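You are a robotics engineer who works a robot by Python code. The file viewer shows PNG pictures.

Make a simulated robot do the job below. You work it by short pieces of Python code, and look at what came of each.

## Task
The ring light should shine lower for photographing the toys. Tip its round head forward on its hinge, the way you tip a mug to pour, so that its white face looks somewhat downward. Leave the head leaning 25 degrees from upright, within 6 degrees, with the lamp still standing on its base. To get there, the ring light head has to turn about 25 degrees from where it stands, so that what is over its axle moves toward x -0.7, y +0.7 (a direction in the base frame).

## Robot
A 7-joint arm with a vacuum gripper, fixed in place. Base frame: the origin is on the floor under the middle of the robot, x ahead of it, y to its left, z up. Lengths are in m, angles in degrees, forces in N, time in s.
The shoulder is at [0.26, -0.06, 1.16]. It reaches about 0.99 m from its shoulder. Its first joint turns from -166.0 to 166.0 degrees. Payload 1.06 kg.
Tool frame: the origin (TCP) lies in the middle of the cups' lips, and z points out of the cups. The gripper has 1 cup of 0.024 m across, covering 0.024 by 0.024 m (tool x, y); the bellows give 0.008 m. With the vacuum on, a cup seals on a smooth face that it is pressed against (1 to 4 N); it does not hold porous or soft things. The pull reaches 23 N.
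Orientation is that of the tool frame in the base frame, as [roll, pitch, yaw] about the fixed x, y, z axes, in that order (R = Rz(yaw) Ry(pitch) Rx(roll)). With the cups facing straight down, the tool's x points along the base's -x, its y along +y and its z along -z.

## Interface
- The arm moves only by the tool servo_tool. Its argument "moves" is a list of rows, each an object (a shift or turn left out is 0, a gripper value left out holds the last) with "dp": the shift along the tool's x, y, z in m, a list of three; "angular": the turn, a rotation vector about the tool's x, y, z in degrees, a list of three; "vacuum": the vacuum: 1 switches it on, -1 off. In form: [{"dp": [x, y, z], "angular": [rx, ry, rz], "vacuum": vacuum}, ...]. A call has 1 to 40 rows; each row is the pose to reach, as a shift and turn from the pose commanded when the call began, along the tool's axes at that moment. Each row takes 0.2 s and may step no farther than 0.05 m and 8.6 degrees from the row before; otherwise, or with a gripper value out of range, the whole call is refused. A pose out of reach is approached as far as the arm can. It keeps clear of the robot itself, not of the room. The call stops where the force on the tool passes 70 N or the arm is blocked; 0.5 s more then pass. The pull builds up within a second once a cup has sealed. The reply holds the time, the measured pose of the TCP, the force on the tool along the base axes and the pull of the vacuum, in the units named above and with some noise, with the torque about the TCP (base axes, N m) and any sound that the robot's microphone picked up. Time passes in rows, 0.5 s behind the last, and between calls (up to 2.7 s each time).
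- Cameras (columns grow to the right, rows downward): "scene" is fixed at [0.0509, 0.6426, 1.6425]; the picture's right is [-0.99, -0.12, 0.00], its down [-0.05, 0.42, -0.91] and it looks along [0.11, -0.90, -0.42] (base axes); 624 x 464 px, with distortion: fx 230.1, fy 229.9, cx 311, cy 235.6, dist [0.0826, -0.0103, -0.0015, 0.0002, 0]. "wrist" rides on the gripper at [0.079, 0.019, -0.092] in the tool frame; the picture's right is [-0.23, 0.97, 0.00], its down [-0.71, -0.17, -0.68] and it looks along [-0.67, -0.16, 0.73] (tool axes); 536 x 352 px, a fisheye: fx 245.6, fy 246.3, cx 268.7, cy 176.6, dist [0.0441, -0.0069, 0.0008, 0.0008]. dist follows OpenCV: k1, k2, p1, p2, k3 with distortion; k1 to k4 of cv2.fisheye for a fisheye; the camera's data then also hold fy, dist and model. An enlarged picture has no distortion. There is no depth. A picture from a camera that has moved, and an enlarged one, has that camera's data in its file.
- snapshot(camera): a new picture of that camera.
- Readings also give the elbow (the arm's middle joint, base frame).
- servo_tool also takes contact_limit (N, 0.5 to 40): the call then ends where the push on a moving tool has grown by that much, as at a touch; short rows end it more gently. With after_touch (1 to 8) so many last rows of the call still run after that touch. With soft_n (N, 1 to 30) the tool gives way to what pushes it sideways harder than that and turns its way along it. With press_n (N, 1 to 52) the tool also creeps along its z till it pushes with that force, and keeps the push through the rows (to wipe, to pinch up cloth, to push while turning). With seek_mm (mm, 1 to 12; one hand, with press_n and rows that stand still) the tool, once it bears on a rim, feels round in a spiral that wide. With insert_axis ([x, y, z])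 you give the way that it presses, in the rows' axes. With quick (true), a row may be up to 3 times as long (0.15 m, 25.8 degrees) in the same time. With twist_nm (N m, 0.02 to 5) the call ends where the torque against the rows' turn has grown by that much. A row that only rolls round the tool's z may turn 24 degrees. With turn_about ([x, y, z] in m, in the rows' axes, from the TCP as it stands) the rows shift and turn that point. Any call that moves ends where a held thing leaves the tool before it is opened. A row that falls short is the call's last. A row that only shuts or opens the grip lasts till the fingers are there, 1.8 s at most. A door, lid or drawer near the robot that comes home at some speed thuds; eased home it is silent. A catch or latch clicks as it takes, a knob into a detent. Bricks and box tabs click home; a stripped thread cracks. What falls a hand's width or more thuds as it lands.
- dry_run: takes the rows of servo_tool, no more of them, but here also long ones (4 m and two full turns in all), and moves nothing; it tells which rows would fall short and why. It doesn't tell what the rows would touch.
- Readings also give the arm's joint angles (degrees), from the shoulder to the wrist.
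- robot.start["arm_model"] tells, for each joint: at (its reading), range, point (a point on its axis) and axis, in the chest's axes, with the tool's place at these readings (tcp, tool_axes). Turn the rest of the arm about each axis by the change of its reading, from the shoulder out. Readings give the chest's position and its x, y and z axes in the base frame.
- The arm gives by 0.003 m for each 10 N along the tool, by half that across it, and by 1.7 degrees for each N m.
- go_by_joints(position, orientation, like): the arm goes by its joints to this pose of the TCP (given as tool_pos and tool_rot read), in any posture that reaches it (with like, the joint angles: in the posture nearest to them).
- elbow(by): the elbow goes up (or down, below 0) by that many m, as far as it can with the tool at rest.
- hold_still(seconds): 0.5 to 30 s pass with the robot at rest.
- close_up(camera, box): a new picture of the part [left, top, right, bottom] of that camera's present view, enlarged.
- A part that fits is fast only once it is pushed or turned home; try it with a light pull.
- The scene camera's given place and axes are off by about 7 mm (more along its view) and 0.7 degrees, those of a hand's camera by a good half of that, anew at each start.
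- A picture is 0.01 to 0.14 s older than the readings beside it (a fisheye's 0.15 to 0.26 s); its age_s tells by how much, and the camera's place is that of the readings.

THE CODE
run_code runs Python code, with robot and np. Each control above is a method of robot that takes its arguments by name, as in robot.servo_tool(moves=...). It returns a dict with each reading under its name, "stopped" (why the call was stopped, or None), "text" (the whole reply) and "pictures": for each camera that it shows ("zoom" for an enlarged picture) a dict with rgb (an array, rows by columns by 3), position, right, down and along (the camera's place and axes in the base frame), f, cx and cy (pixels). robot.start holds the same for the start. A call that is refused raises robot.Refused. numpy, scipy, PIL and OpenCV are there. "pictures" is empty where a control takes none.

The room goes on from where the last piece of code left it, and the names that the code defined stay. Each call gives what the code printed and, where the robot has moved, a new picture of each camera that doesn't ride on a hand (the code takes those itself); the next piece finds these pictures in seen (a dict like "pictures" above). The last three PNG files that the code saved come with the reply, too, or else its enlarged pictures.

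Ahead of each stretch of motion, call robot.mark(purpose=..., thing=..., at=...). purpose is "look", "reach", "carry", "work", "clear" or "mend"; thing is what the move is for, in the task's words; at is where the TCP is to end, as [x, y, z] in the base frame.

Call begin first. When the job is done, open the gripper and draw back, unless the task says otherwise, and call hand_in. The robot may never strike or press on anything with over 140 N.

Request:
begin()

```text
The code runs in /workdir/runs/start0.
t: 0.0
tool_pos: [0.0516, -0.5568, 1.2889]
tool_rot: [-180.0, 0.0, 180.0]
force: [0.5, -0.5, -0.2]
torque: [-0.01, -0.04, 0.02]
pull: 0.1
joint angles: [104.9, 18.4, -1.0, 85.7, 0.4, 75.8, -106.0]
elbow: [0.2139, -0.223, 1.5391]
chest position: [0.2605, -0.0007, 1.1597]
chest axes: [[1.0, 0.0002, -0.0006], [-0.0002, 1.0, 0.0011], [0.0006, -0.0011, 1.0]]
at 0 s; pictures: scene
```

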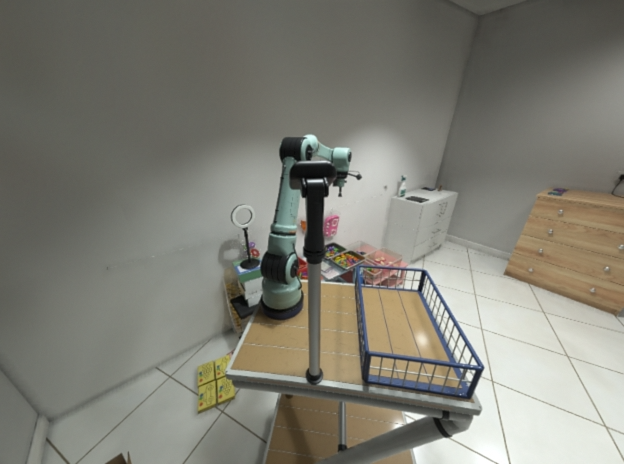

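```python
from PIL import Image
import json
print({k:v for k,v in robot.start.items() if k not in('pictures',)})
z=robot.close_up(camera="scene",box=[205,190,305,290])
p=z['pictures']['zoom']
print({k:v for k,v in p.items() if k!='rgb'}, p['rgb'].shape)
Image.fromarray(p['rgb']).save('z1.png')
z1=p
w=robot.snapshot(camera="wrist")
w0=w['pictures']['wrist']
print({k:v for k,v in w0.items() if k!='rgb'})
Image.fromarray(w0['rgb']).resize((1072,704),Image.LANCZOS).save('w0.png')
```

```text
{'stopped': None, 'text': 't: 0.0\ntool_pos: [0.0516, -0.5568, 1.2889]\ntool_rot: [-180.0, 0.0, 180.0]\nforce: [0.5, -0.5, -0.2]\ntorque: [-0.01, -0.04, 0.02]\npull: 0.1\njoint angles: [104.9, 18.4, -1.0, 85.7, 0.4, 75.8, -106.0]\nelbow: [0.2139, -0.223, 1.5391]\nchest position: [0.2605, -0.0007, 1.1597]\nchest axes: [[1.0, 0.0002, -0.0006], [-0.0002, 1.0, 0.0011], [0.0006, -0.0011, 1.0]]', 't': 0.0, 'tool_pos': [0.0516, -0.5568, 1.2889], 'tool_rot': [-180.0, 0.0, 180.0], 'force': [0.5, -0.5, -0.2], 'torque': [-0.01, -0.04, 0.02], 'pull': 0.1, 'joint angles': [104.9, 18.4, -1.0, 85.7, 0.4, 75.8, -106.0], 'elbow': [0.2139, -0.223, 1.5391], 'chest position': [0.2605, -0.0007, 1.1597], 'chest axes': [[1.0, 0.0002, -0.0006], [-0.0002, 1.0, 0.0011], [0.0006, -0.0011, 1.0]], 'arm_model': {'at': [104.86, 18.44, -1.02, 85.71, 0.36, 75.8, -105.95], 'range': [[-164.0, 164.0], [-84.0, 118.0], [-147.0, 147.0], [2.0, 147.0], [-164.0, 164.0], [-115.0, 115.0], [-172.0, 172.0]], 'point': [[-0.0006, -0.0589, -0.1495], [-0.0007, -0.0588, 0.0005], [-0.0108, -0.0966, 0.1182], [-0.0448, -0.2209, 0.3803], [-0.0784, -0.3396, 0.3901], [-0.2101, -0.5535, 0.3293], [-0.21, -0.5536, 0.2593]], 'axis': [[0.0006, -0.0011, -1.0], [0.9666, -0.2564, 0.0008], [-0.0817, -0.3048, 0.9489], [0.9621, -0.2727, -0.0048], [-0.2656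, -0.9328, -0.2436], [0.9617, -0.2742, 0.0014], [0.0009, -0.002, -1.0]], 'slides': [False, False, False, False, False, False, False], 'tcp': [-0.2099, -0.5539, 0.1313], 'tool_axes': [[-1.0, -0.0007, -0.0009], [-0.0007, 1.0, -0.002], [0.0009, -0.002, -1.0]]}}
{'position': array([0.0509, 0.6426, 1.6425]), 'right': array([-0.9922, -0.1246,  0.    ]), 'down': array([-0.0526,  0.4188, -0.9066]), 'along': array([ 0.1129, -0.8995, -0.422 ]), 'f': 1058.7, 'cx': 565.6, 'cy': 208.8, 'age_s': 0.095} (458, 624, 3)
{'position': array([-0.0279, -0.5362,  1.3814]), 'right': array([2.361e-01, 9.718e-01, 4.000e-04]), 'down': array([ 0.709 , -0.1725,  0.6839]), 'along': array([ 0.6646, -0.1611, -0.7296]), 'f': 245.6, 'cx': 268.7, 'cy': 176.6, 'fy': 246.3, 'dist': array([ 0.0441, -0.0069,  0.0008,  0.0008]), 'model': 'fisheye', 'age_s': 0.218}
at 0 s; pictures: z1.png, w0.png
```

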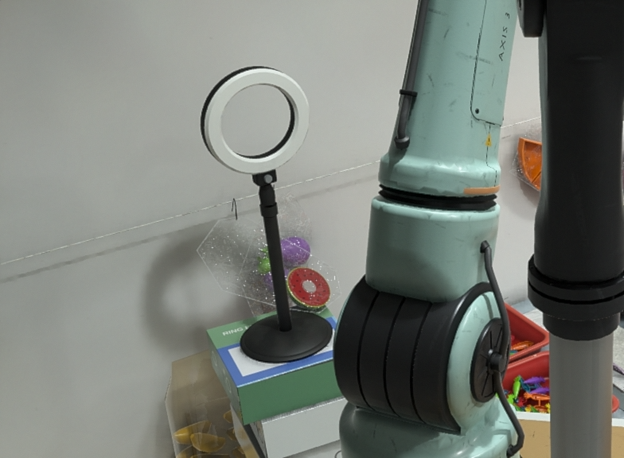

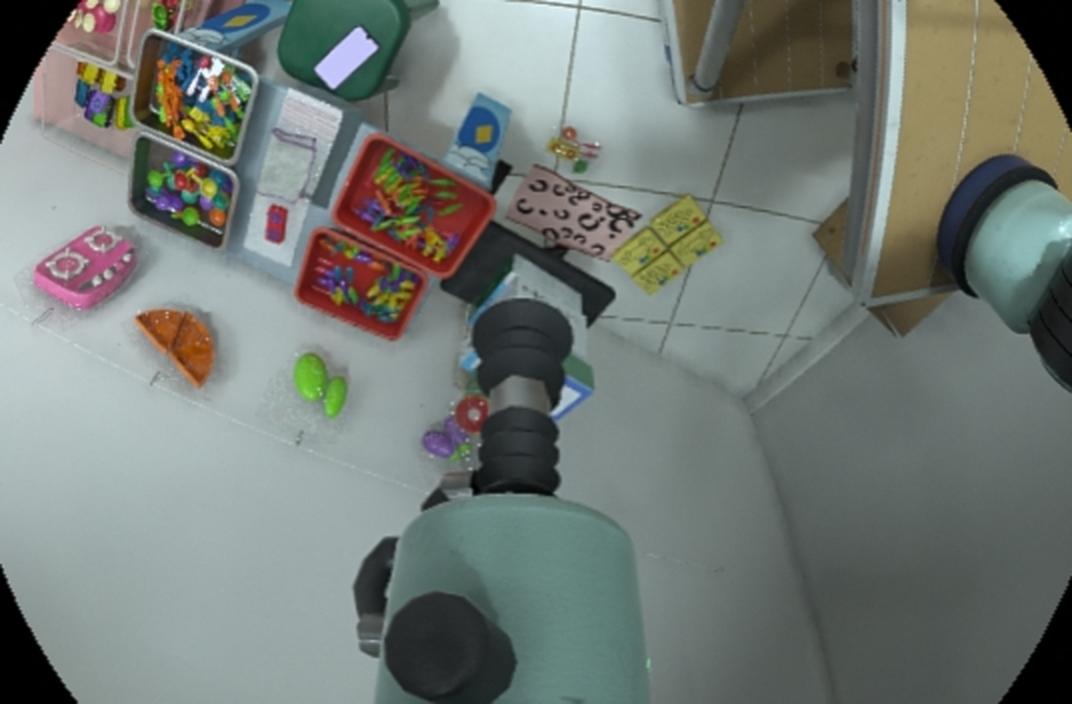

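```python
def zoom(cam,box,name,s=2):
    p=robot.close_up(camera=cam,box=box)['pictures']['zoom']
    im=Image.fromarray(p['rgb']); im.resize((im.width*s,im.height*s),Image.LANCZOS).save(name)
    print({k:v for k,v in p.items() if k!='rgb'}, p['rgb'].shape)
    return p
z2=zoom('scene',[222,198,266,240],'z2.png')
z3=zoom('scene',[215,225,285,295],'z3.png')
z4=zoom('scene',[280,120,380,220],'z4.png')
```

```text
{'position': array([0.0509, 0.6426, 1.6425]), 'right': array([-0.9922, -0.1246,  0.    ]), 'down': array([-0.0526,  0.4188, -0.9066]), 'along': array([ 0.1129, -0.8995, -0.422 ]), 'f': 2527.1, 'cx': 1040.8, 'cy': 410.4, 'age_s': 0.095} (458, 624, 3)
{'position': array([0.0509, 0.6426, 1.6425]), 'right': array([-0.9922, -0.1246,  0.    ]), 'down': array([-0.0526,  0.4188, -0.9066]), 'along': array([ 0.1129, -0.8995, -0.422 ]), 'f': 1513.4, 'cx': 708.3, 'cy': 69.4, 'age_s': 0.095} (458, 624, 3)
{'position': array([0.0509, 0.6426, 1.6425]), 'right': array([-0.9922, -0.1246,  0.    ]), 'down': array([-0.0526,  0.4188, -0.9066]), 'along': array([ 0.1129, -0.8995, -0.422 ]), 'f': 1079.3, 'cx': 223.9, 'cy': 530.9, 'age_s': 0.095} (458, 624, 3)
at 0 s; pictures: z2.png, z3.png, z4.png
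```

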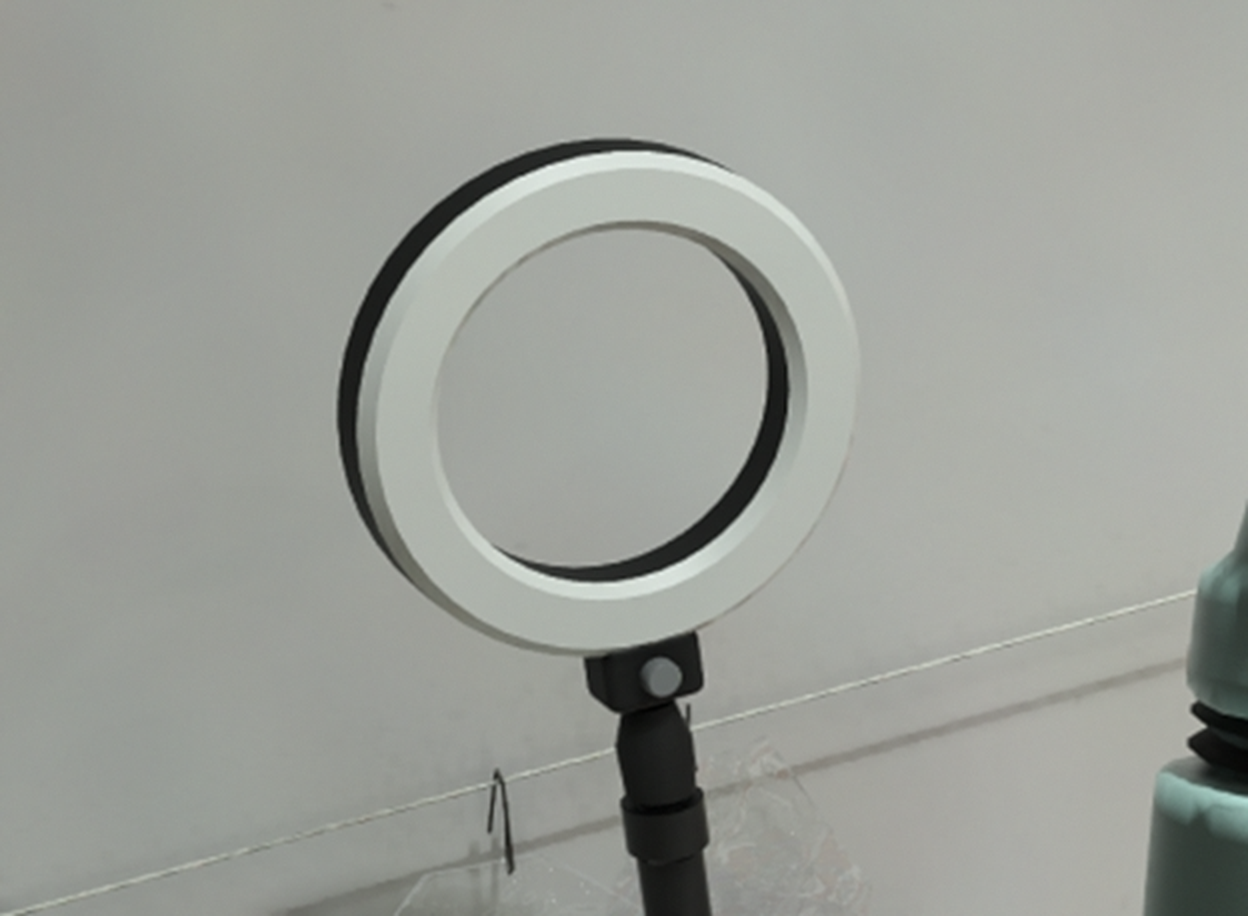

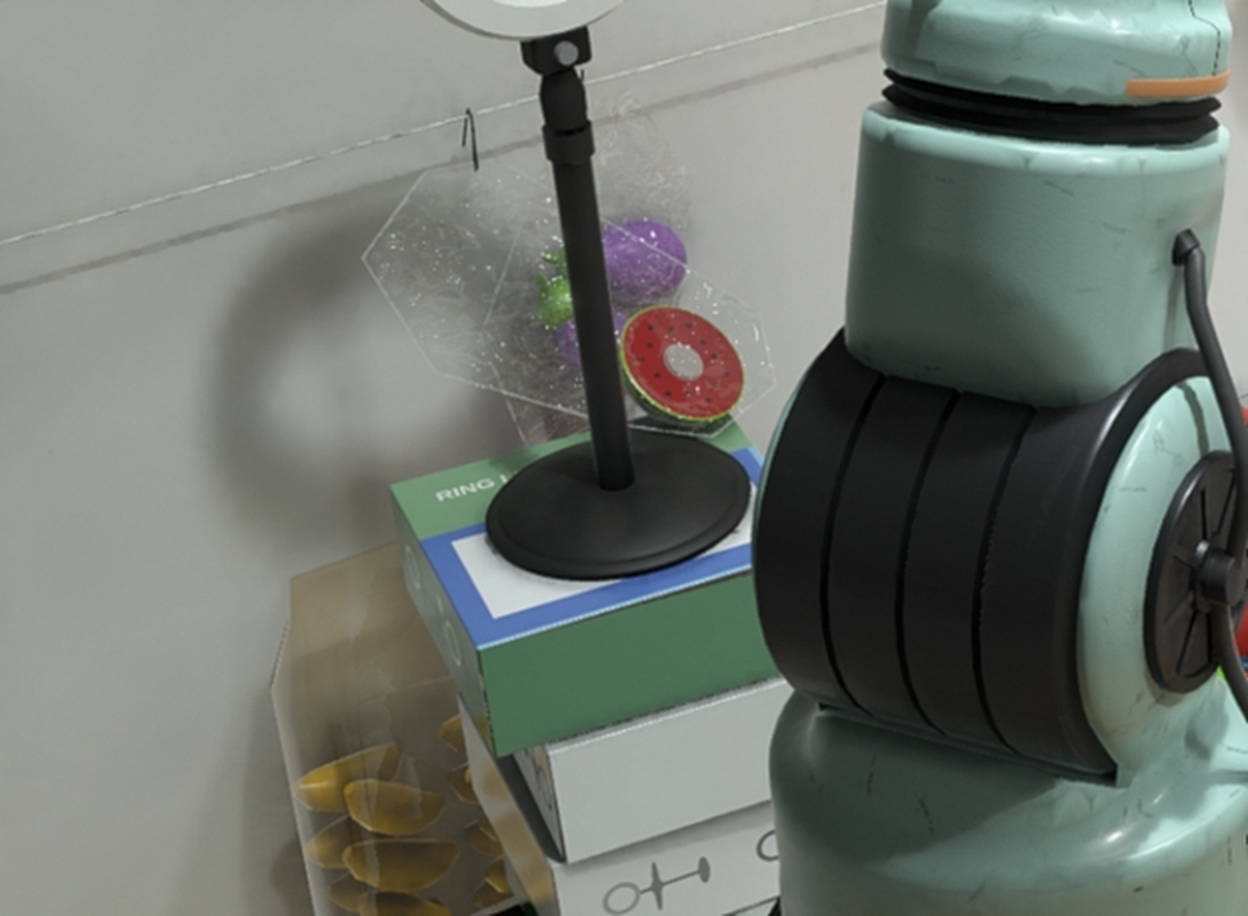

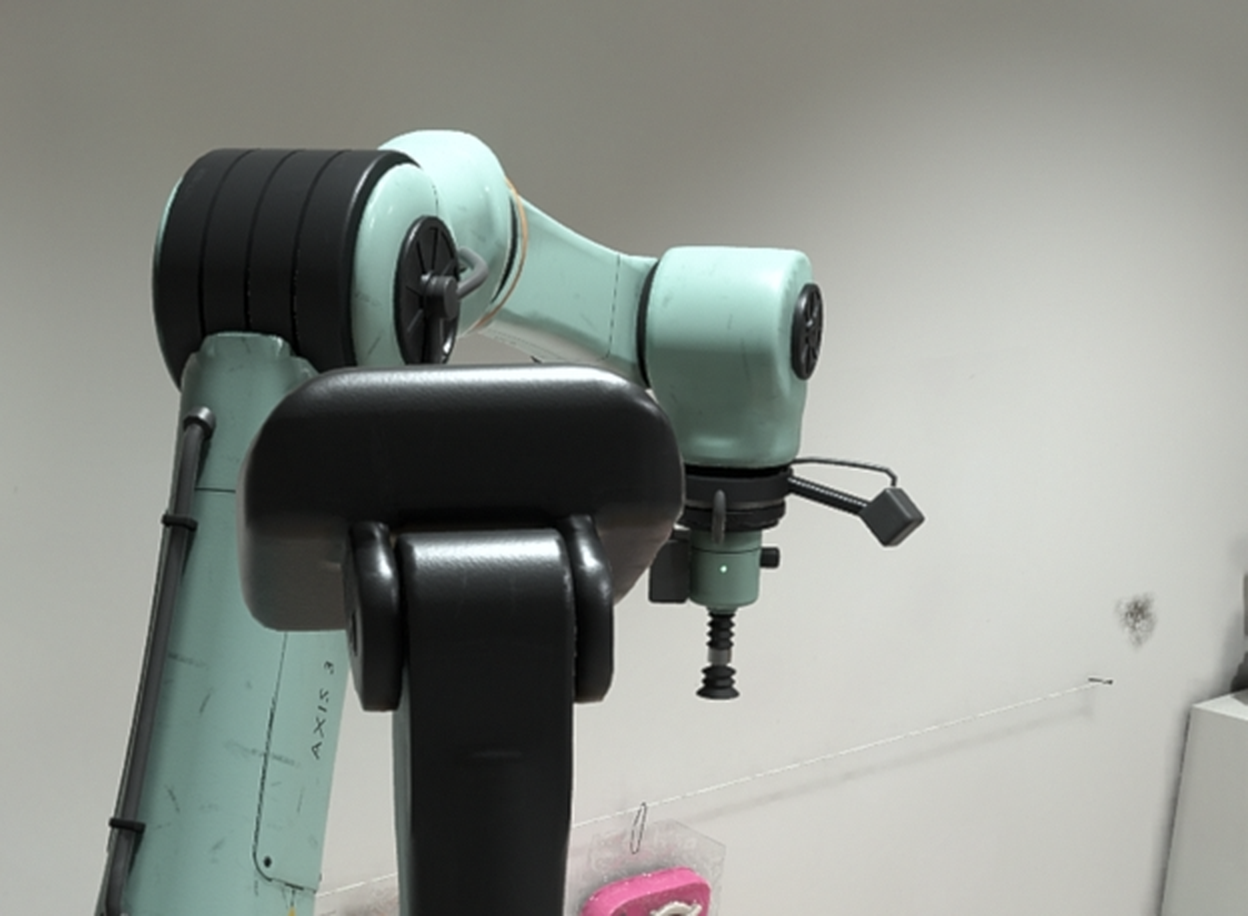

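```python
z5=zoom('wrist',[200,120,330,250],'z5.png')
```

```text
{'position': array([-0.0279, -0.5362,  1.3814]), 'right': array([2.361e-01, 9.718e-01, 4.000e-04]), 'down': array([ 0.709 , -0.1725,  0.6839]), 'along': array([ 0.6646, -0.1611, -0.7296]), 'f': 966.1, 'cx': 283.7, 'cy': 231.9, 'age_s': 0.218} (536, 536, 3)
at 0 s; pictures: z5.png
```

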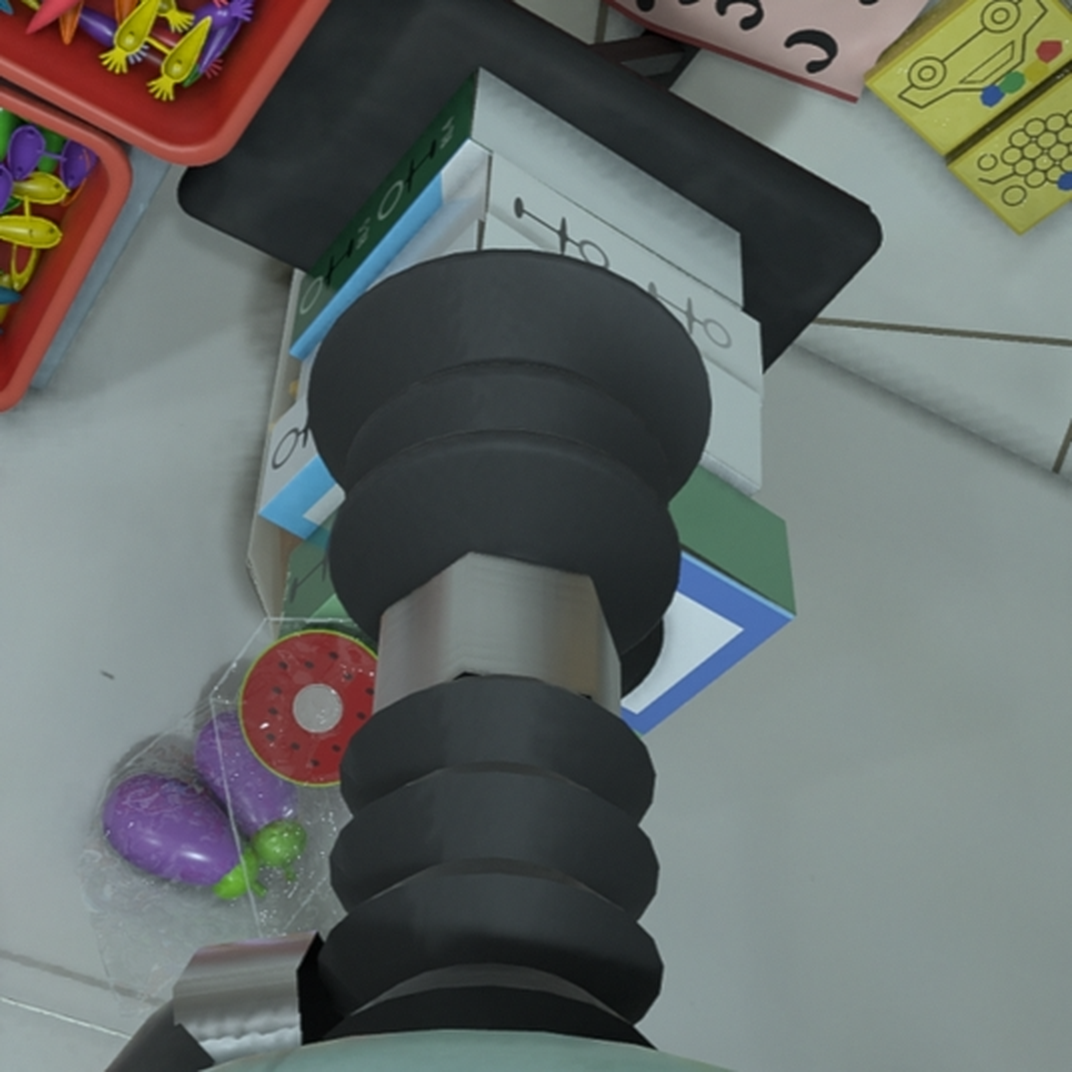

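```python
import cv2
from scipy.spatial.transform import Rotation as Rot
np.set_printoptions(precision=4,suppress=True)
def ray(p,u,v,s=1):
    u=(u+0.5)/s-0.5; v=(v+0.5)/s-0.5
    if 'dist' in p:
        K=np.array([[p['f'],0,p['cx']],[0,p['fy'],p['cy']],[0,0,1]])
        pt=np.array([[[u,v]]],float)
        if p.get('model')=='fisheye': x,y=cv2.fisheye.undistortPoints(pt,K,np.array(p['dist']))[0,0]
        else: x,y=cv2.undistortPoints(pt,K,np.array(p['dist']))[0,0]
    else: x,y=(u-p['cx'])/p['f'],(v-p['cy'])/p['f']
    d=x*p['right']+y*p['down']+p['along']
    return np.array(p['position']),d/np.linalg.norm(d)
def proj(p,X,s=1):
    X=np.atleast_2d(X)-p['position']
    c=np.stack([X@p['right'],X@p['down'],X@p['along']],1)
    if 'dist' in p:
        K=np.array([[p['f'],0,p['cx']],[0,p['fy'],p['cy']],[0,0,1]])
        if p.get('model')=='fisheye': uv=cv2.fisheye.projectPoints(c[:,None,:],np.zeros(3),np.zeros(3),K,np.array(p['dist']))[0][:,0]
        else: uv=cv2.projectPoints(c,np.zeros(3),np.zeros(3),K,np.array(p['dist']))[0][:,0]
    else: uv=np.stack([c[:,0]/c[:,2]*p['f']+p['cx'],c[:,1]/c[:,2]*p['f']+p['cy']],1)
    return (uv+0.5)*s-0.5
def tri(*rs):
    A=np.zeros((3,3));b=np.zeros(3)
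    for o,d in rs:
        M=np.eye(3)-np.outer(d,d);A+=M;b+=M@o
    X=np.linalg.solve(A,b)
    return X,[np.linalg.norm(np.cross(X-o,d)) for o,d in rs]
print('box top corner',tri(ray(z3,478,648,2),ray(z5,795,615,2)))
print('box bottom corner',tri(ray(z3,497,757,2),ray(z5,786,521,2)))
print('white corner',tri(ray(z3,494,617,2),ray(z5,743,629,2)))
print('melon',tri(ray(z3,683,361,2),ray(z5,317,708,2)))
print('tcp proj',proj(z4,[0.0516,-0.5568,1.2889],2))
def atz(r,z): o,d=r; return o+d*(z-o[2])/d[2]
X,_=tri(ray(z3,478,648,2),ray(z5,795,615,2))
for uv in [(486,520),(751,490),(600,580),(640,432),(615,487)]:
    print(uv,atz(ray(z3,*uv,2),X[2]+0.005))
```

```text
box top corner (array([ 0.6926, -0.5952,  0.7378]), [np.float64(0.006060212314062348), np.float64(0.006060212314062409)])
box bottom corner (array([ 0.6914, -0.5939,  0.6714]), [np.float64(0.004790620837571732), np.float64(0.004790620837571567)])
white corner (array([ 0.6951, -0.6219,  0.739 ]), [np.float64(0.005874909939658336), np.float64(0.005874909939658306)])
melon (array([ 0.6612, -0.8302,  0.7782]), [np.float64(0.007399481613790637), np.float64(0.007399481613790853)])
tcp proj [[709.7428 742.8196]]
(486, 520) [ 0.7416 -0.7145  0.7428]
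(751, 490) [ 0.606  -0.7633  0.7428]
(600, 580) [ 0.6568 -0.6646  0.7428]
(640, 432) [ 0.6909 -0.8174  0.7428]
(615, 487) [ 0.6833 -0.7569  0.7428]
at 0 s; pictures: none, as the robot has not moved
```

```python
o,d=ray(z4,717.5,696,2)
t=np.array([0.0516,-0.5568,1.2889])-o; t/=np.linalg.norm(t)
ax=np.cross(d,t); Rc=Rot.from_rotvec(ax/np.linalg.norm(ax)*np.arcsin(np.linalg.norm(ax)))
print(np.degrees(Rc.as_rotvec()))
def corr(p,R=Rc,dp=np.zeros(3)):
    q=dict(p)
    for k in('right','down','along'): q[k]=R.apply(p[k])
    q['position']=p['position']+dp
    return q
c3=corr(z3);c2=corr(z2)
print('cam',proj(corr(z4),w0['position'],2))
print('box top corner',tri(ray(c3,478,648,2),ray(z5,795,615,2)))
print('box bottom corner',tri(ray(c3,497,757,2),ray(z5,786,521,2)))
print('white corner',tri(ray(c3,494,617,2),ray(z5,743,629,2)))
print('melon',tri(ray(c3,683,361,2),ray(z5,317,708,2)))
X,_=tri(ray(c3,478,648,2),ray(z5,795,615,2))
for uv in [(486,520),(751,490),(600,580),(640,432),(615,487),(618,506)]:
    print(uv,atz(ray(c3,*uv,2),X[2]+0.005))
B=atz(ray(c3,618,504,2),X[2]+0.005)
n=np.array([-1,1,0])/2**.5
def atplane(r,P,n): o,d=r; return o+d*((P-o)@n)/(d@n)
for nm,uv in dict(top=(640,152),bot=(590,655),left=(358,420),right=(860,370),knob=(661,677),neck=(650,712),collar=(665,830)).items():
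    print(nm,atplane(ray(c2,*uv,2),B,n))
im=Image.fromarray(z2['rgb']).crop((260,290,400,458)).resize((840,1008),Image.LANCZOS)
Image.fromarray((255*(np.array(im)/255.)**0.5).astype(np.uint8)).save('h.png')
```

```text
[ 1.2134 -0.0387  0.1338]
cam [[875.4335 543.7458]]
box top corner (array([ 0.7129, -0.5953,  0.7056]), [np.float64(0.004413581130319365), np.float64(0.00441358113031961)])
box bottom corner (array([ 0.7127, -0.5941,  0.6362]), [np.float64(0.005293541021082637), np.float64(0.005293541021082582)])
white corner (array([ 0.7158, -0.6229,  0.7062]), [np.float64(0.004884621329901205), np.float64(0.004884621329901115)])
melon (array([ 0.6848, -0.8409,  0.7404]), [np.float64(0.005444647698816771), np.float64(0.005444647698816532)])
(486, 520) [ 0.7485 -0.6994  0.7106]
(751, 490) [ 0.6117 -0.7471  0.7106]
(600, 580) [ 0.6638 -0.6509  0.7106]
(640, 432) [ 0.6962 -0.7994  0.7106]
(615, 487) [ 0.6893 -0.7407  0.7106]
(618, 506) [ 0.6805 -0.7221  0.7106]
top [ 0.6654 -0.7399  1.1557]
bot [ 0.6919 -0.7134  1.0007]
left [ 0.7335 -0.6718  1.0931]
right [ 0.622  -0.7833  1.0713]
knob [ 0.6767 -0.7286  0.9872]
neck [ 0.6803 -0.725   0.9766]
collar [ 0.6807 -0.7246  0.9355]
at 0 s; pictures: h.png
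```

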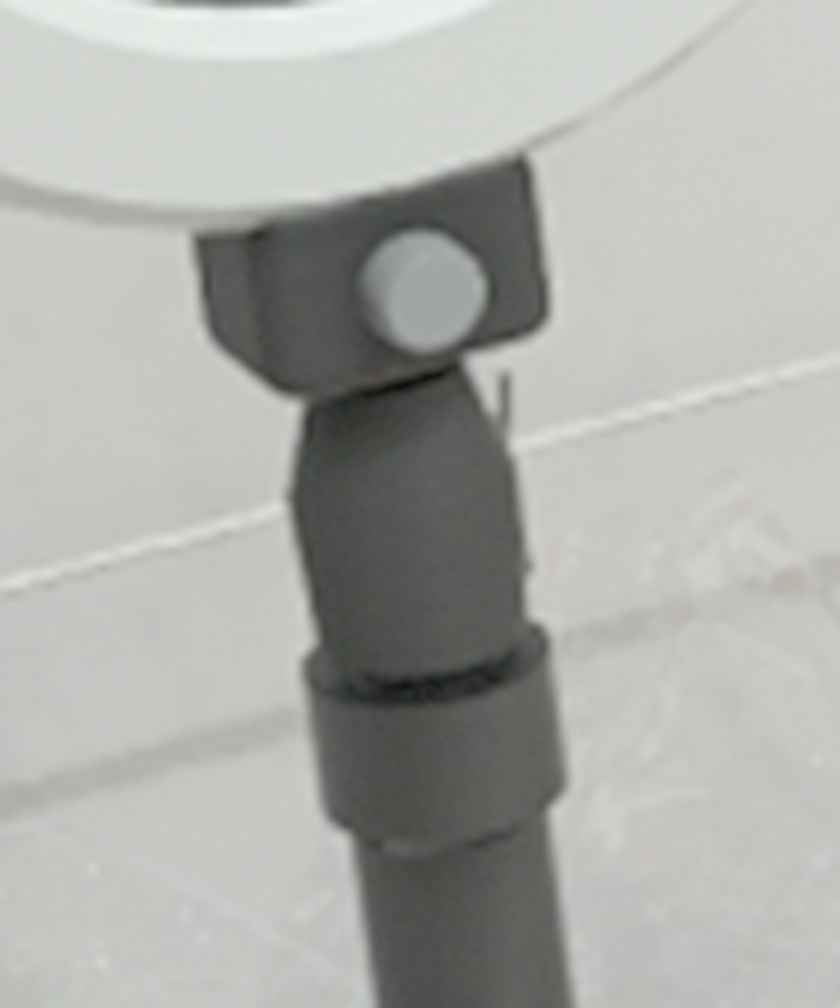

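```python
c4=corr(z4)
H1,e=tri(ray(c4,643,805,2),ray(w0,35,322,2));print('hook',H1,e)
for uv in [(152,384),(298,443),(722,569)]: print('string',atz(ray(w0,*uv,2),H1[2]))
for uv in [(468,113),(0,243)]: print('string scene',atz(ray(c3,*uv,2),H1[2]))
state=robot.start
def pose(s): return np.array(s['tool_pos']),Rot.from_euler('xyz',s['tool_rot'],degrees=True)
cmdP,cmdR=pose(state)
def rows_to(Ps,Rs,P0=None,R0=None):
    P0=cmdP if P0 is None else P0; R0=cmdR if R0 is None else R0
    return [dict(dp=R0.inv().apply(np.array(P)-P0).tolist(),angular=np.degrees((R0.inv()*R).as_rotvec()).tolist()) for P,R in zip(Ps,Rs)]
Rdown=Rot.from_euler('xyz',[180,0,180],degrees=True)
n=np.array([-1,1,0])/2**.5
a=np.cross([0,0,1],n)   # turning about a tips the top toward n
def Rtool(lean,yaw=55): return Rot.from_rotvec(a*np.radians(lean))*Rot.from_euler('z',yaw,degrees=True)*Rdown
for P in ([0.68,-0.725,1.16],[0.68,-0.725,1.19]):
  for lean in (0,5,10,15,20):
    print(P,lean,robot.dry_run(moves=rows_to([P],[Rtool(lean)]))['text'])
```

```text
hook [ 0.1275 -1.5943  0.8598] [np.float64(0.0016500795966792347), np.float64(0.0016500795966793093)]
string [ 0.349  -1.392   0.8598]
string [ 0.5672 -1.1593  0.8598]
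string [ 1.4215 -0.3278  0.8598]
string scene [ 0.824  -0.9047  0.8598]
string scene [ 1.0131 -0.7156  0.8598]
[0.68, -0.725, 1.16] 0 would fall short: row 1 (row 1: the arm is stretched; short by 0.021 m and 2.0 degrees; no clear posture reaches the last pose from here; it does with the tool turned by [-17.0, -25.0, 0.0] degrees about the base axes)
[0.68, -0.725, 1.16] 5 every row is in reach
[0.68, -0.725, 1.16] 10 every row is in reach
[0.68, -0.725, 1.16] 15 every row is in reach
[0.68, -0.725, 1.16] 20 every row is in reach
[0.68, -0.725, 1.19] 0 would fall short: row 1 (row 1: the arm is stretched; short by 0.033 m and 3.0 degrees; no clear posture reaches the last pose from here; it does with the tool turned by [-17.0, -25.0, 0.0] degrees about the base axes)
[0.68, -0.725, 1.19] 5 every row is in reach
[0.68, -0.725, 1.19] 10 every row is in reach
[0.68, -0.725, 1.19] 15 every row is in reach
[0.68, -0.725, 1.19] 20 every row is in reach
at 0 s; pictures: scene
```

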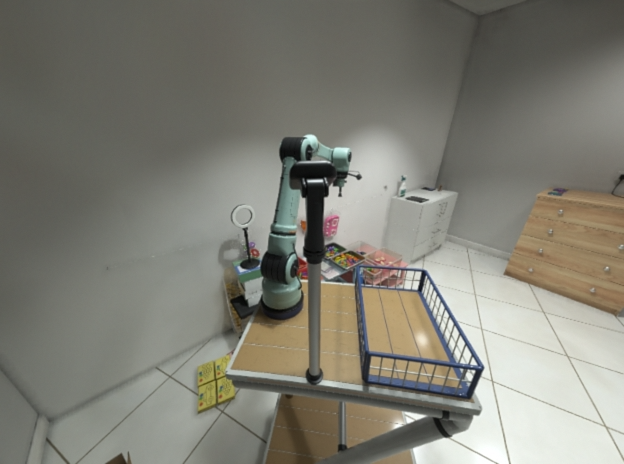

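```python
from scipy.spatial.transform import Slerp
def ease(N): 
    t=np.arange(1,N+1)/N; return 0.5-0.5*np.cos(np.pi*t)
def go(P,R,N,**kw):
    global cmdP,cmdR,state
    P=np.array(P);s=ease(N)
    sl=Slerp([0,1],Rot.concatenate([cmdR,R]))
    rows=rows_to([cmdP+(P-cmdP)*k for k in s],[sl(min(k,1)) for k in s])
    state=robot.servo_tool(moves=rows,**kw)
    print(state['text'])
    if state['stopped']: cmdP,cmdR=pose(state)
    else: cmdP,cmdR=P,R
    return state
W1=[0.57,-0.69,1.24]
robot.mark(purpose="reach",thing="ring light head",at=W1)
go(W1,Rtool(8),19)
w1=robot.snapshot(camera='wrist')['pictures']['wrist']
Image.fromarray(w1['rgb']).resize((1072,704),Image.LANCZOS).save('w1.png')
```

```text
t: 5.0
tool_pos: [0.5695, -0.6894, 1.2418]
tool_rot: [-172.2, -1.5, -125.3]
force: [0.0, 0.0, 0.8]
torque: [0.0, -0.03, 0.02]
pull: 0.0
joint angles: [68.8, 40.3, 20.0, 59.4, -12.1, 74.2, -106.5]
elbow: [0.3793, -0.3321, 1.4459]
joints allow a turn about the tool's z of: [300.0, -80.0]
chest position: [0.2609, -0.0011, 1.1596]
chest axes: [[1.0, 0.0, -0.001], [0.0, 1.0, 0.0013], [0.001, -0.0013, 1.0]]
at 5 s; pictures: scene, w1.png
```

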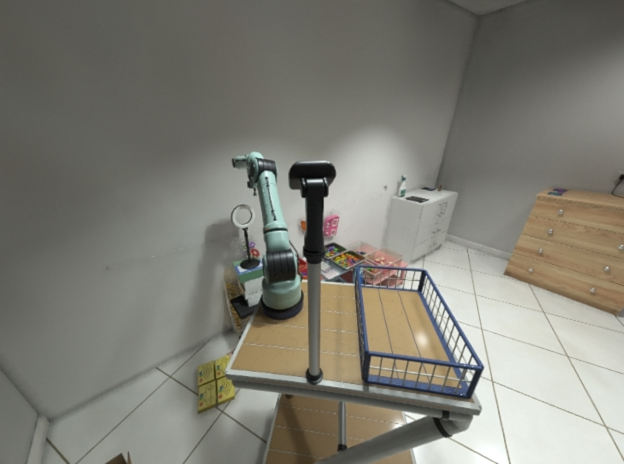

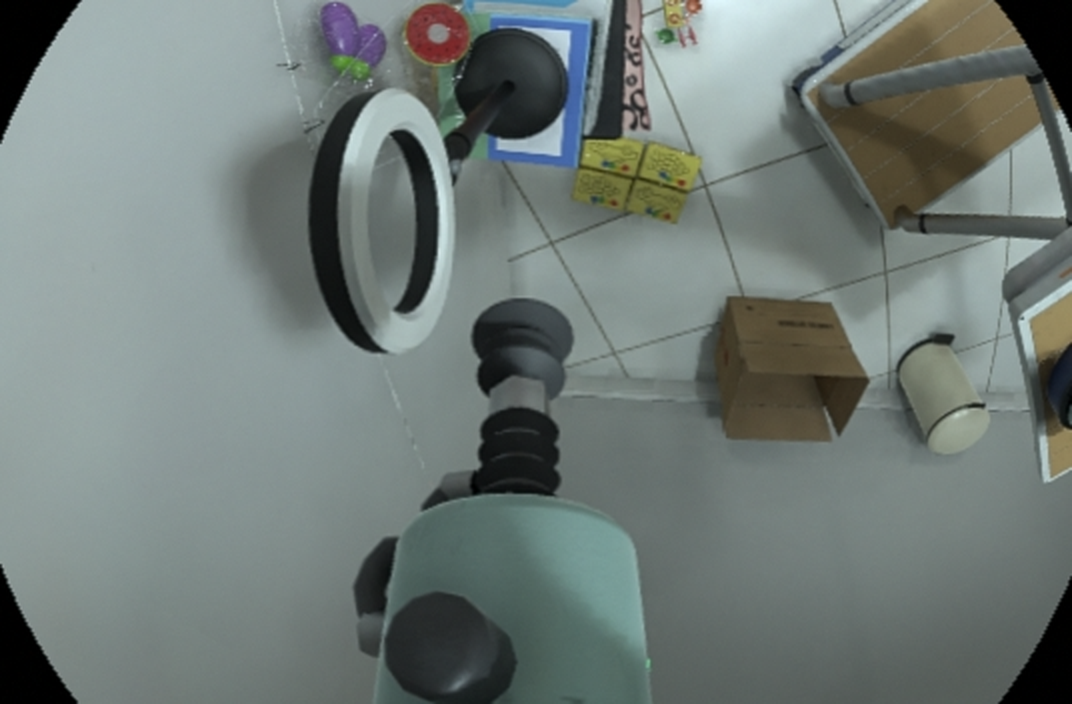

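```python
z6=zoom('wrist',[130,35,270,185],'z6.png')
z7=zoom('wrist',[205,5,305,105],'z7.png')
z8=zoom('scene',[215,170,280,240],'z8.png')
s1=robot.snapshot(camera='wrist'); print(s1['text'])
```

```text
{'position': array([ 0.4985, -0.7332,  1.3319]), 'right': array([-0.6519,  0.7451, -0.141 ]), 'down': array([0.4809, 0.55  , 0.6828]), 'along': array([ 0.5862,  0.3773, -0.7169]), 'f': 712.7, 'cx': 515.8, 'cy': 509.1, 'age_s': 0.214} (536, 536, 3)
{'position': array([ 0.4985, -0.7332,  1.3319]), 'right': array([-0.6519,  0.7451, -0.141 ]), 'down': array([0.4809, 0.55  , 0.6828]), 'along': array([ 0.5862,  0.3773, -0.7169]), 'f': 999.8, 'cx': 336.1, 'cy': 834.2, 'age_s': 0.214} (536, 536, 3)
{'position': array([0.0509, 0.6426, 1.6425]), 'right': array([-0.9922, -0.1246,  0.    ]), 'down': array([-0.0526,  0.4188, -0.9066]), 'along': array([ 0.1129, -0.8995, -0.422 ]), 'f': 1520.1, 'cx': 726.3, 'cy': 429.5, 'age_s': 0.125} (458, 624, 3)
taken
at 5 s; pictures: z6.png, z7.png, z8.png
```

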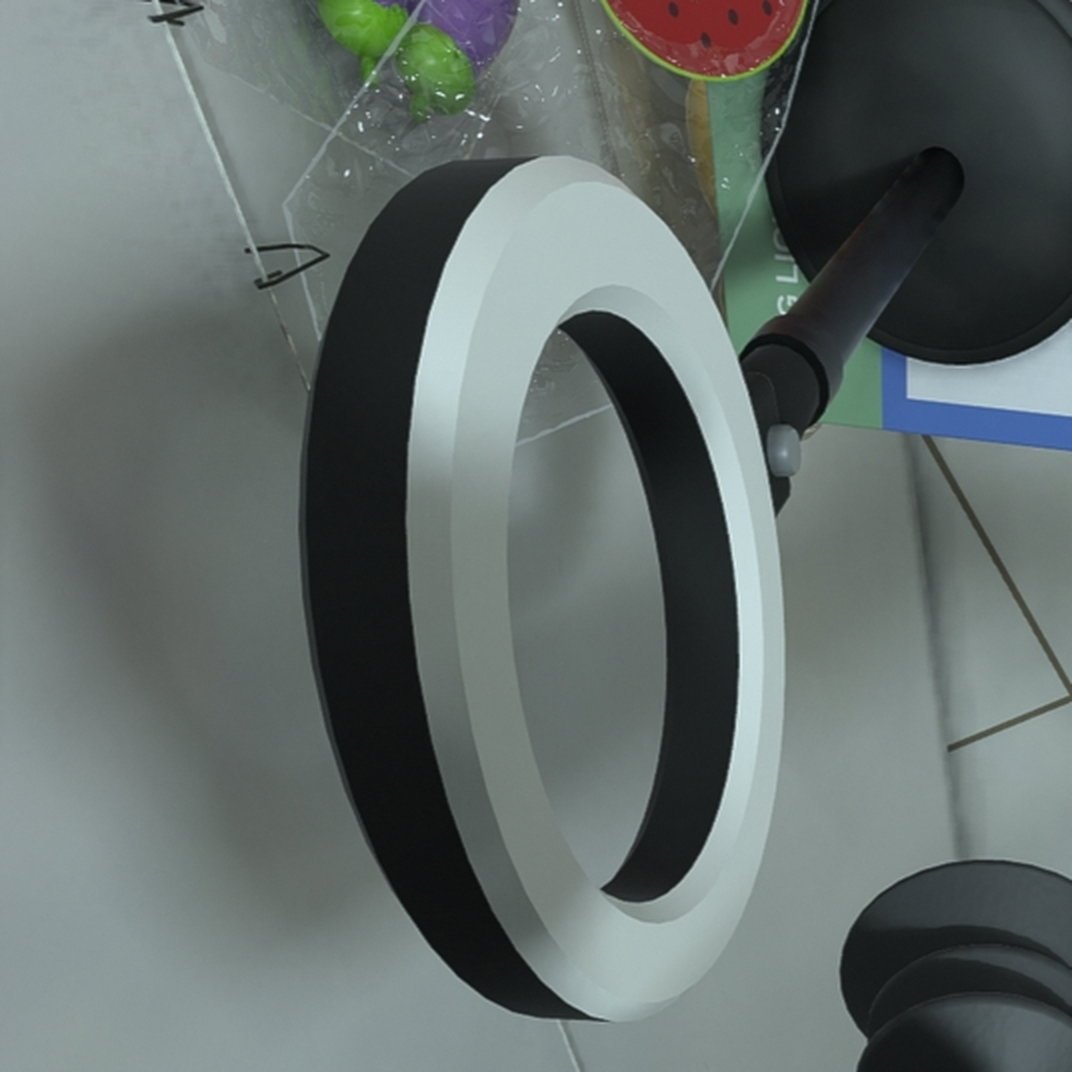

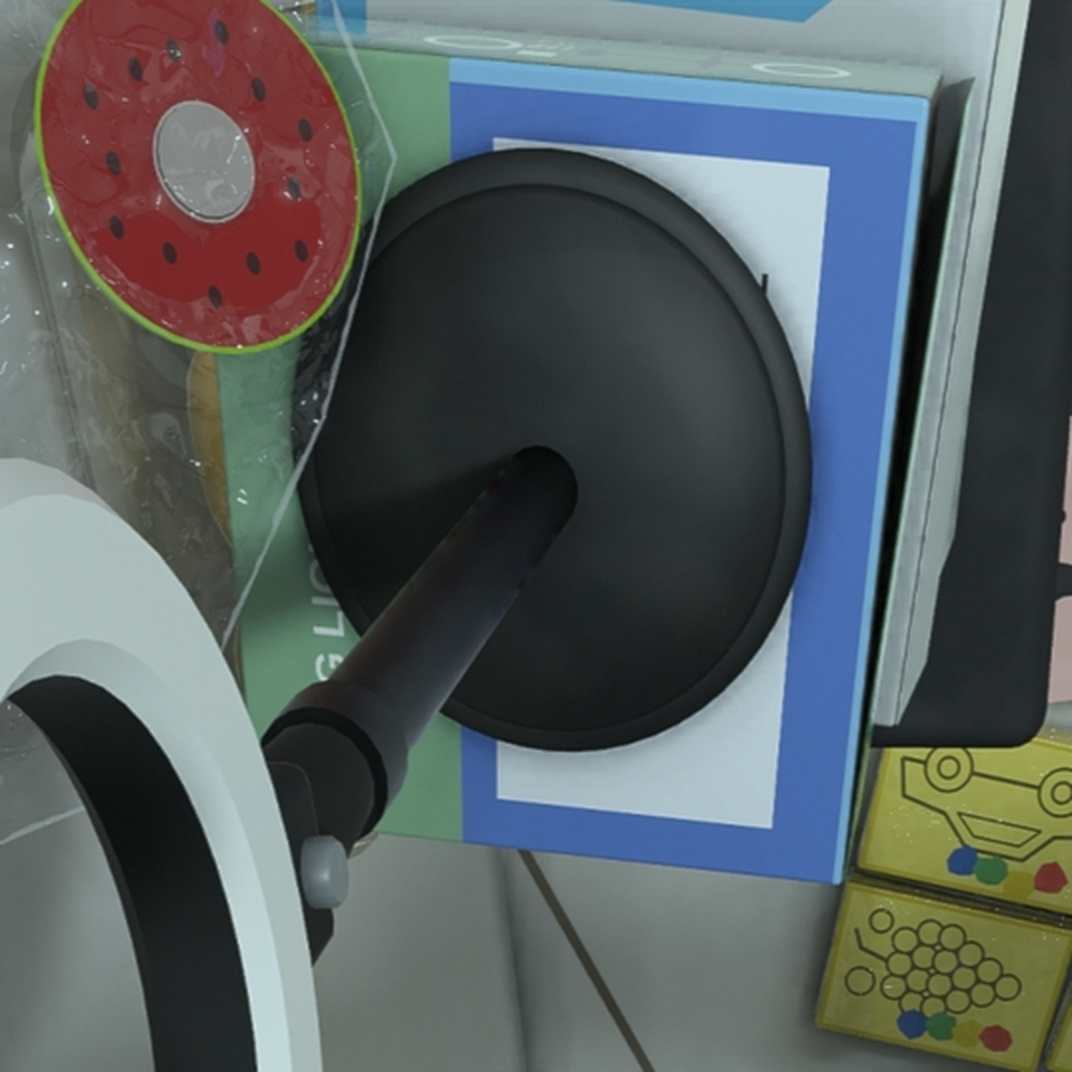

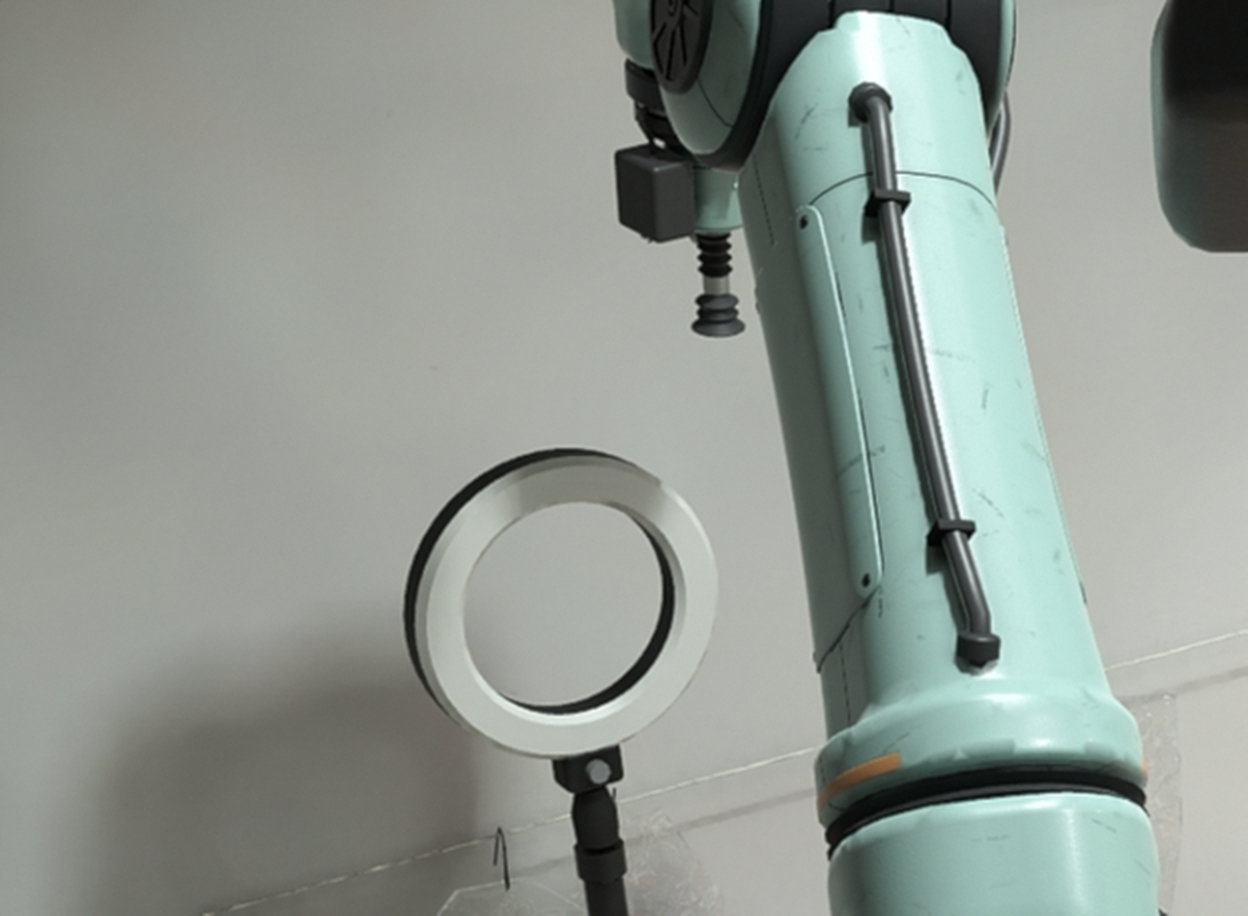

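```python
from scipy.optimize import least_squares
from scipy import ndimage as ndi
Tw0=pose(robot.start); Tw1=pose(state)
def wcorr(p,T,x):  # x: rotvec(deg), shift in tool frame
    return corr(p,Rot.from_rotvec(T[1].apply(np.radians(x[:3]))),T[1].apply(x[3:6]))
def scorr(p,x): return corr(p,Rot.from_rotvec(np.radians(x[:3])),x[3:6])
def circ(C,N,R,m=240):
    e1=np.cross(N,[0.01,0.02,1.]) ; e1/=np.linalg.norm(e1); e2=np.cross(N,e1); t=np.linspace(0,2*np.pi,m+1)
    return C+R*(np.outer(np.cos(t),e1)+np.outer(np.sin(t),e2))
def cdist(uv,pts):
    pts=np.array(pts,float);A=uv[:-1];D=uv[1:]-A;M=A+D/2
    i=((pts[:,None]-M[None])**2).sum(2).argmin(1)
    v=pts-A[i];return (v[:,0]*D[i,1]-v[:,1]*D[i,0])/np.linalg.norm(D[i],axis=1)
def nrm(az,tilt): az,tilt=np.radians([az,tilt]); return np.array([np.cos(az)*np.cos(tilt),np.sin(az)*np.cos(tilt),-np.sin(tilt)])
feat=[dict(z3=(478,648),z5=(795,615),z7=(840,884)),dict(z3=(494,617),z5=(743,629),z7=(772,828)),dict(z3=(452,542),z7=(497,798)),dict(z3=(421,542),z7=(463,842)),dict(z3=(683,361),z5=(317,708),z7=(204,162))]
E6=dict(o=[(540,156),(484,197),(440,280),(415,385),(406,520),(418,690),(445,820),(487,925),(540,988),(600,1019)],
 i=[(560,323),(598,310),(650,340),(700,425),(730,540),(739,660),(725,790),(690,870),(640,902),(603,890)],
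 ib=[(575,341),(620,410),(655,530),(667,660),(658,780),(630,860)],
 fo=[(585,182),(530,212),(490,280),(462,380),(451,520),(463,690),(492,820),(530,910),(785,650),(770,830),(720,955),(745,380),(700,260)],
 fi=[(612,285),(560,315),(525,390),(507,540),(520,720),(560,845),(655,922),(764,660)],
 ob=[(415,178),(350,270),(315,400),(306,520),(322,690),(370,850),(440,970)])
E2=dict(o=[(640,151),(540,174),(450,232),(385,330),(357,430),(372,520)],i=[(600,582),(680,563),(750,500),(788,400),(772,305),(520,562)],
 ib=[(580,567),(680,538),(745,465),(768,375)],ob=[(610,139),(500,163),(400,255),(339,400)],fi=[(600,600),(807,385),(640,221)],fo=[(640,168),(376,430)])
lip=[(510,249),(308,395),(711,400),(352,296),(660,297),(420,260),(600,265)]
def ringc(C,az,tilt,g):
    N=nrm(az,tilt);Ro,Ri,Rfo,Rfi,df,db=g
    return dict(o=circ(C,N,Ro),i=circ(C,N,Ri),fo=circ(C+df*N,N,Rfo),fi=circ(C+df*N,N,Rfi),ob=circ(C-db*N,N,Ro),ib=circ(C-db*N,N,Ri))
def res(x,show=False):
    xs,xw=x[:6],x[6:12];r={}
    r['prior']=np.r_[xs[:3]/0.7,xs[3:]/0.007,xw[:3]/0.4,xw[3:]/0.004,x[23:26]/0.15,x[26:29]/0.001]
    cams=dict(z3=scorr(z3,xs),z5=wcorr(z5,Tw0,xw),z7=wcorr(z7,Tw1,xw+x[23:29]))
    r['tcp']=np.r_[proj(scorr(z4,xs),Tw0[0],2)[0]-(717.5,694),proj(scorr(z8,xs),Tw1[0],2)[0]-(718.5,328)]/2.5
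    r['lip']=cdist(proj(cams['z5'],circ(Tw0[0],Tw0[1].apply([0,0,1]),x[29]),2),lip)/5
    r['lipR']=np.array([(x[29]-0.012)/0.0005])
    f=[]
    for F in feat:
        X,_=tri(*[ray(cams[k],*uv,2) for k,uv in F.items()])
        if show: print(X)
        for k,uv in F.items(): f+=list((proj(cams[k],X,2)[0]-uv)/3)
    r['f']=np.array(f)
    cs=ringc(x[12:15],x[15],x[16],x[17:23])
    r['e6']=np.concatenate([cdist(proj(wcorr(z6,Tw1,xw+x[23:29]),cs[k],2),v) for k,v in E6.items()])/3
    r['e2']=np.concatenate([cdist(proj(scorr(z2,xs),cs[k],2),v) for k,v in E2.items()])/3
    if show: print({k:round(float(np.sqrt((v**2).mean())),2) for k,v in r.items()})
    return np.concatenate(list(r.values()))
x0=np.r_[1.2,0,0.1,0,0,0,np.zeros(6),0.68,-0.725,1.08,135,0,0.08,0.056,0.077,0.06,0.008,0.016,np.zeros(6),0.012]
sol=least_squares(res,x0,x_scale='jac',loss='soft_l1');xb=sol.x;res(xb,True)
sd=np.sqrt(np.diag(np.linalg.inv(sol.jac.T@sol.jac)))
print(xb[:6],xb[6:12],'\nring',xb[12:17],sd[12:17],'\n',xb[17:23],xb[23:])
def overlay(p,curves,name,s=2):
    im=np.array(Image.fromarray(p['rgb']).resize((p['rgb'].shape[1]*s,p['rgb'].shape[0]*s),Image.LANCZOS))
    for c in curves:
        for u,v in proj(p,c,s)[::2]: cv2.circle(im,(int(round(u)),int(round(v))),1,(255,0,0),-1)
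    Image.fromarray(im).save(name)
cs=ringc(xb[12:15],xb[15],xb[16],xb[17:23])
overlay(wcorr(z6,Tw1,xb[6:12]+xb[23:29]),cs.values(),'o6.png');overlay(scorr(z2,xb[:6]),cs.values(),'o2.png')
```

```text
[ 0.7103 -0.5924  0.7084]
[ 0.7127 -0.6195  0.7094]
[ 0.7654 -0.6868  0.7087]
[ 0.7838 -0.6863  0.7077]
[ 0.681  -0.8345  0.7452]
{'prior': 0.56, 'tcp': 0.32, 'lip': 0.38, 'lipR': 0.73, 'f': 0.2, 'e6': 0.89, 'e2': 0.91}
[ 0.9096 -0.3126  0.1007 -0.0008  0.003  -0.0065] [-0.0854  0.2753 -0.1119 -0.0042  0.0012  0.0031] 
ring [  0.6778  -0.7248   1.0825 134.6957  -0.2267] [0.0015 0.0016 0.0017 0.3086 0.3475] 
 [0.0795 0.0555 0.0757 0.0598 0.0047 0.0157] [0.0167 0.0066 0.0138 0.0003 0.0002 0.0003 0.0124]
at 5 s; pictures: o6.png, o2.png
```

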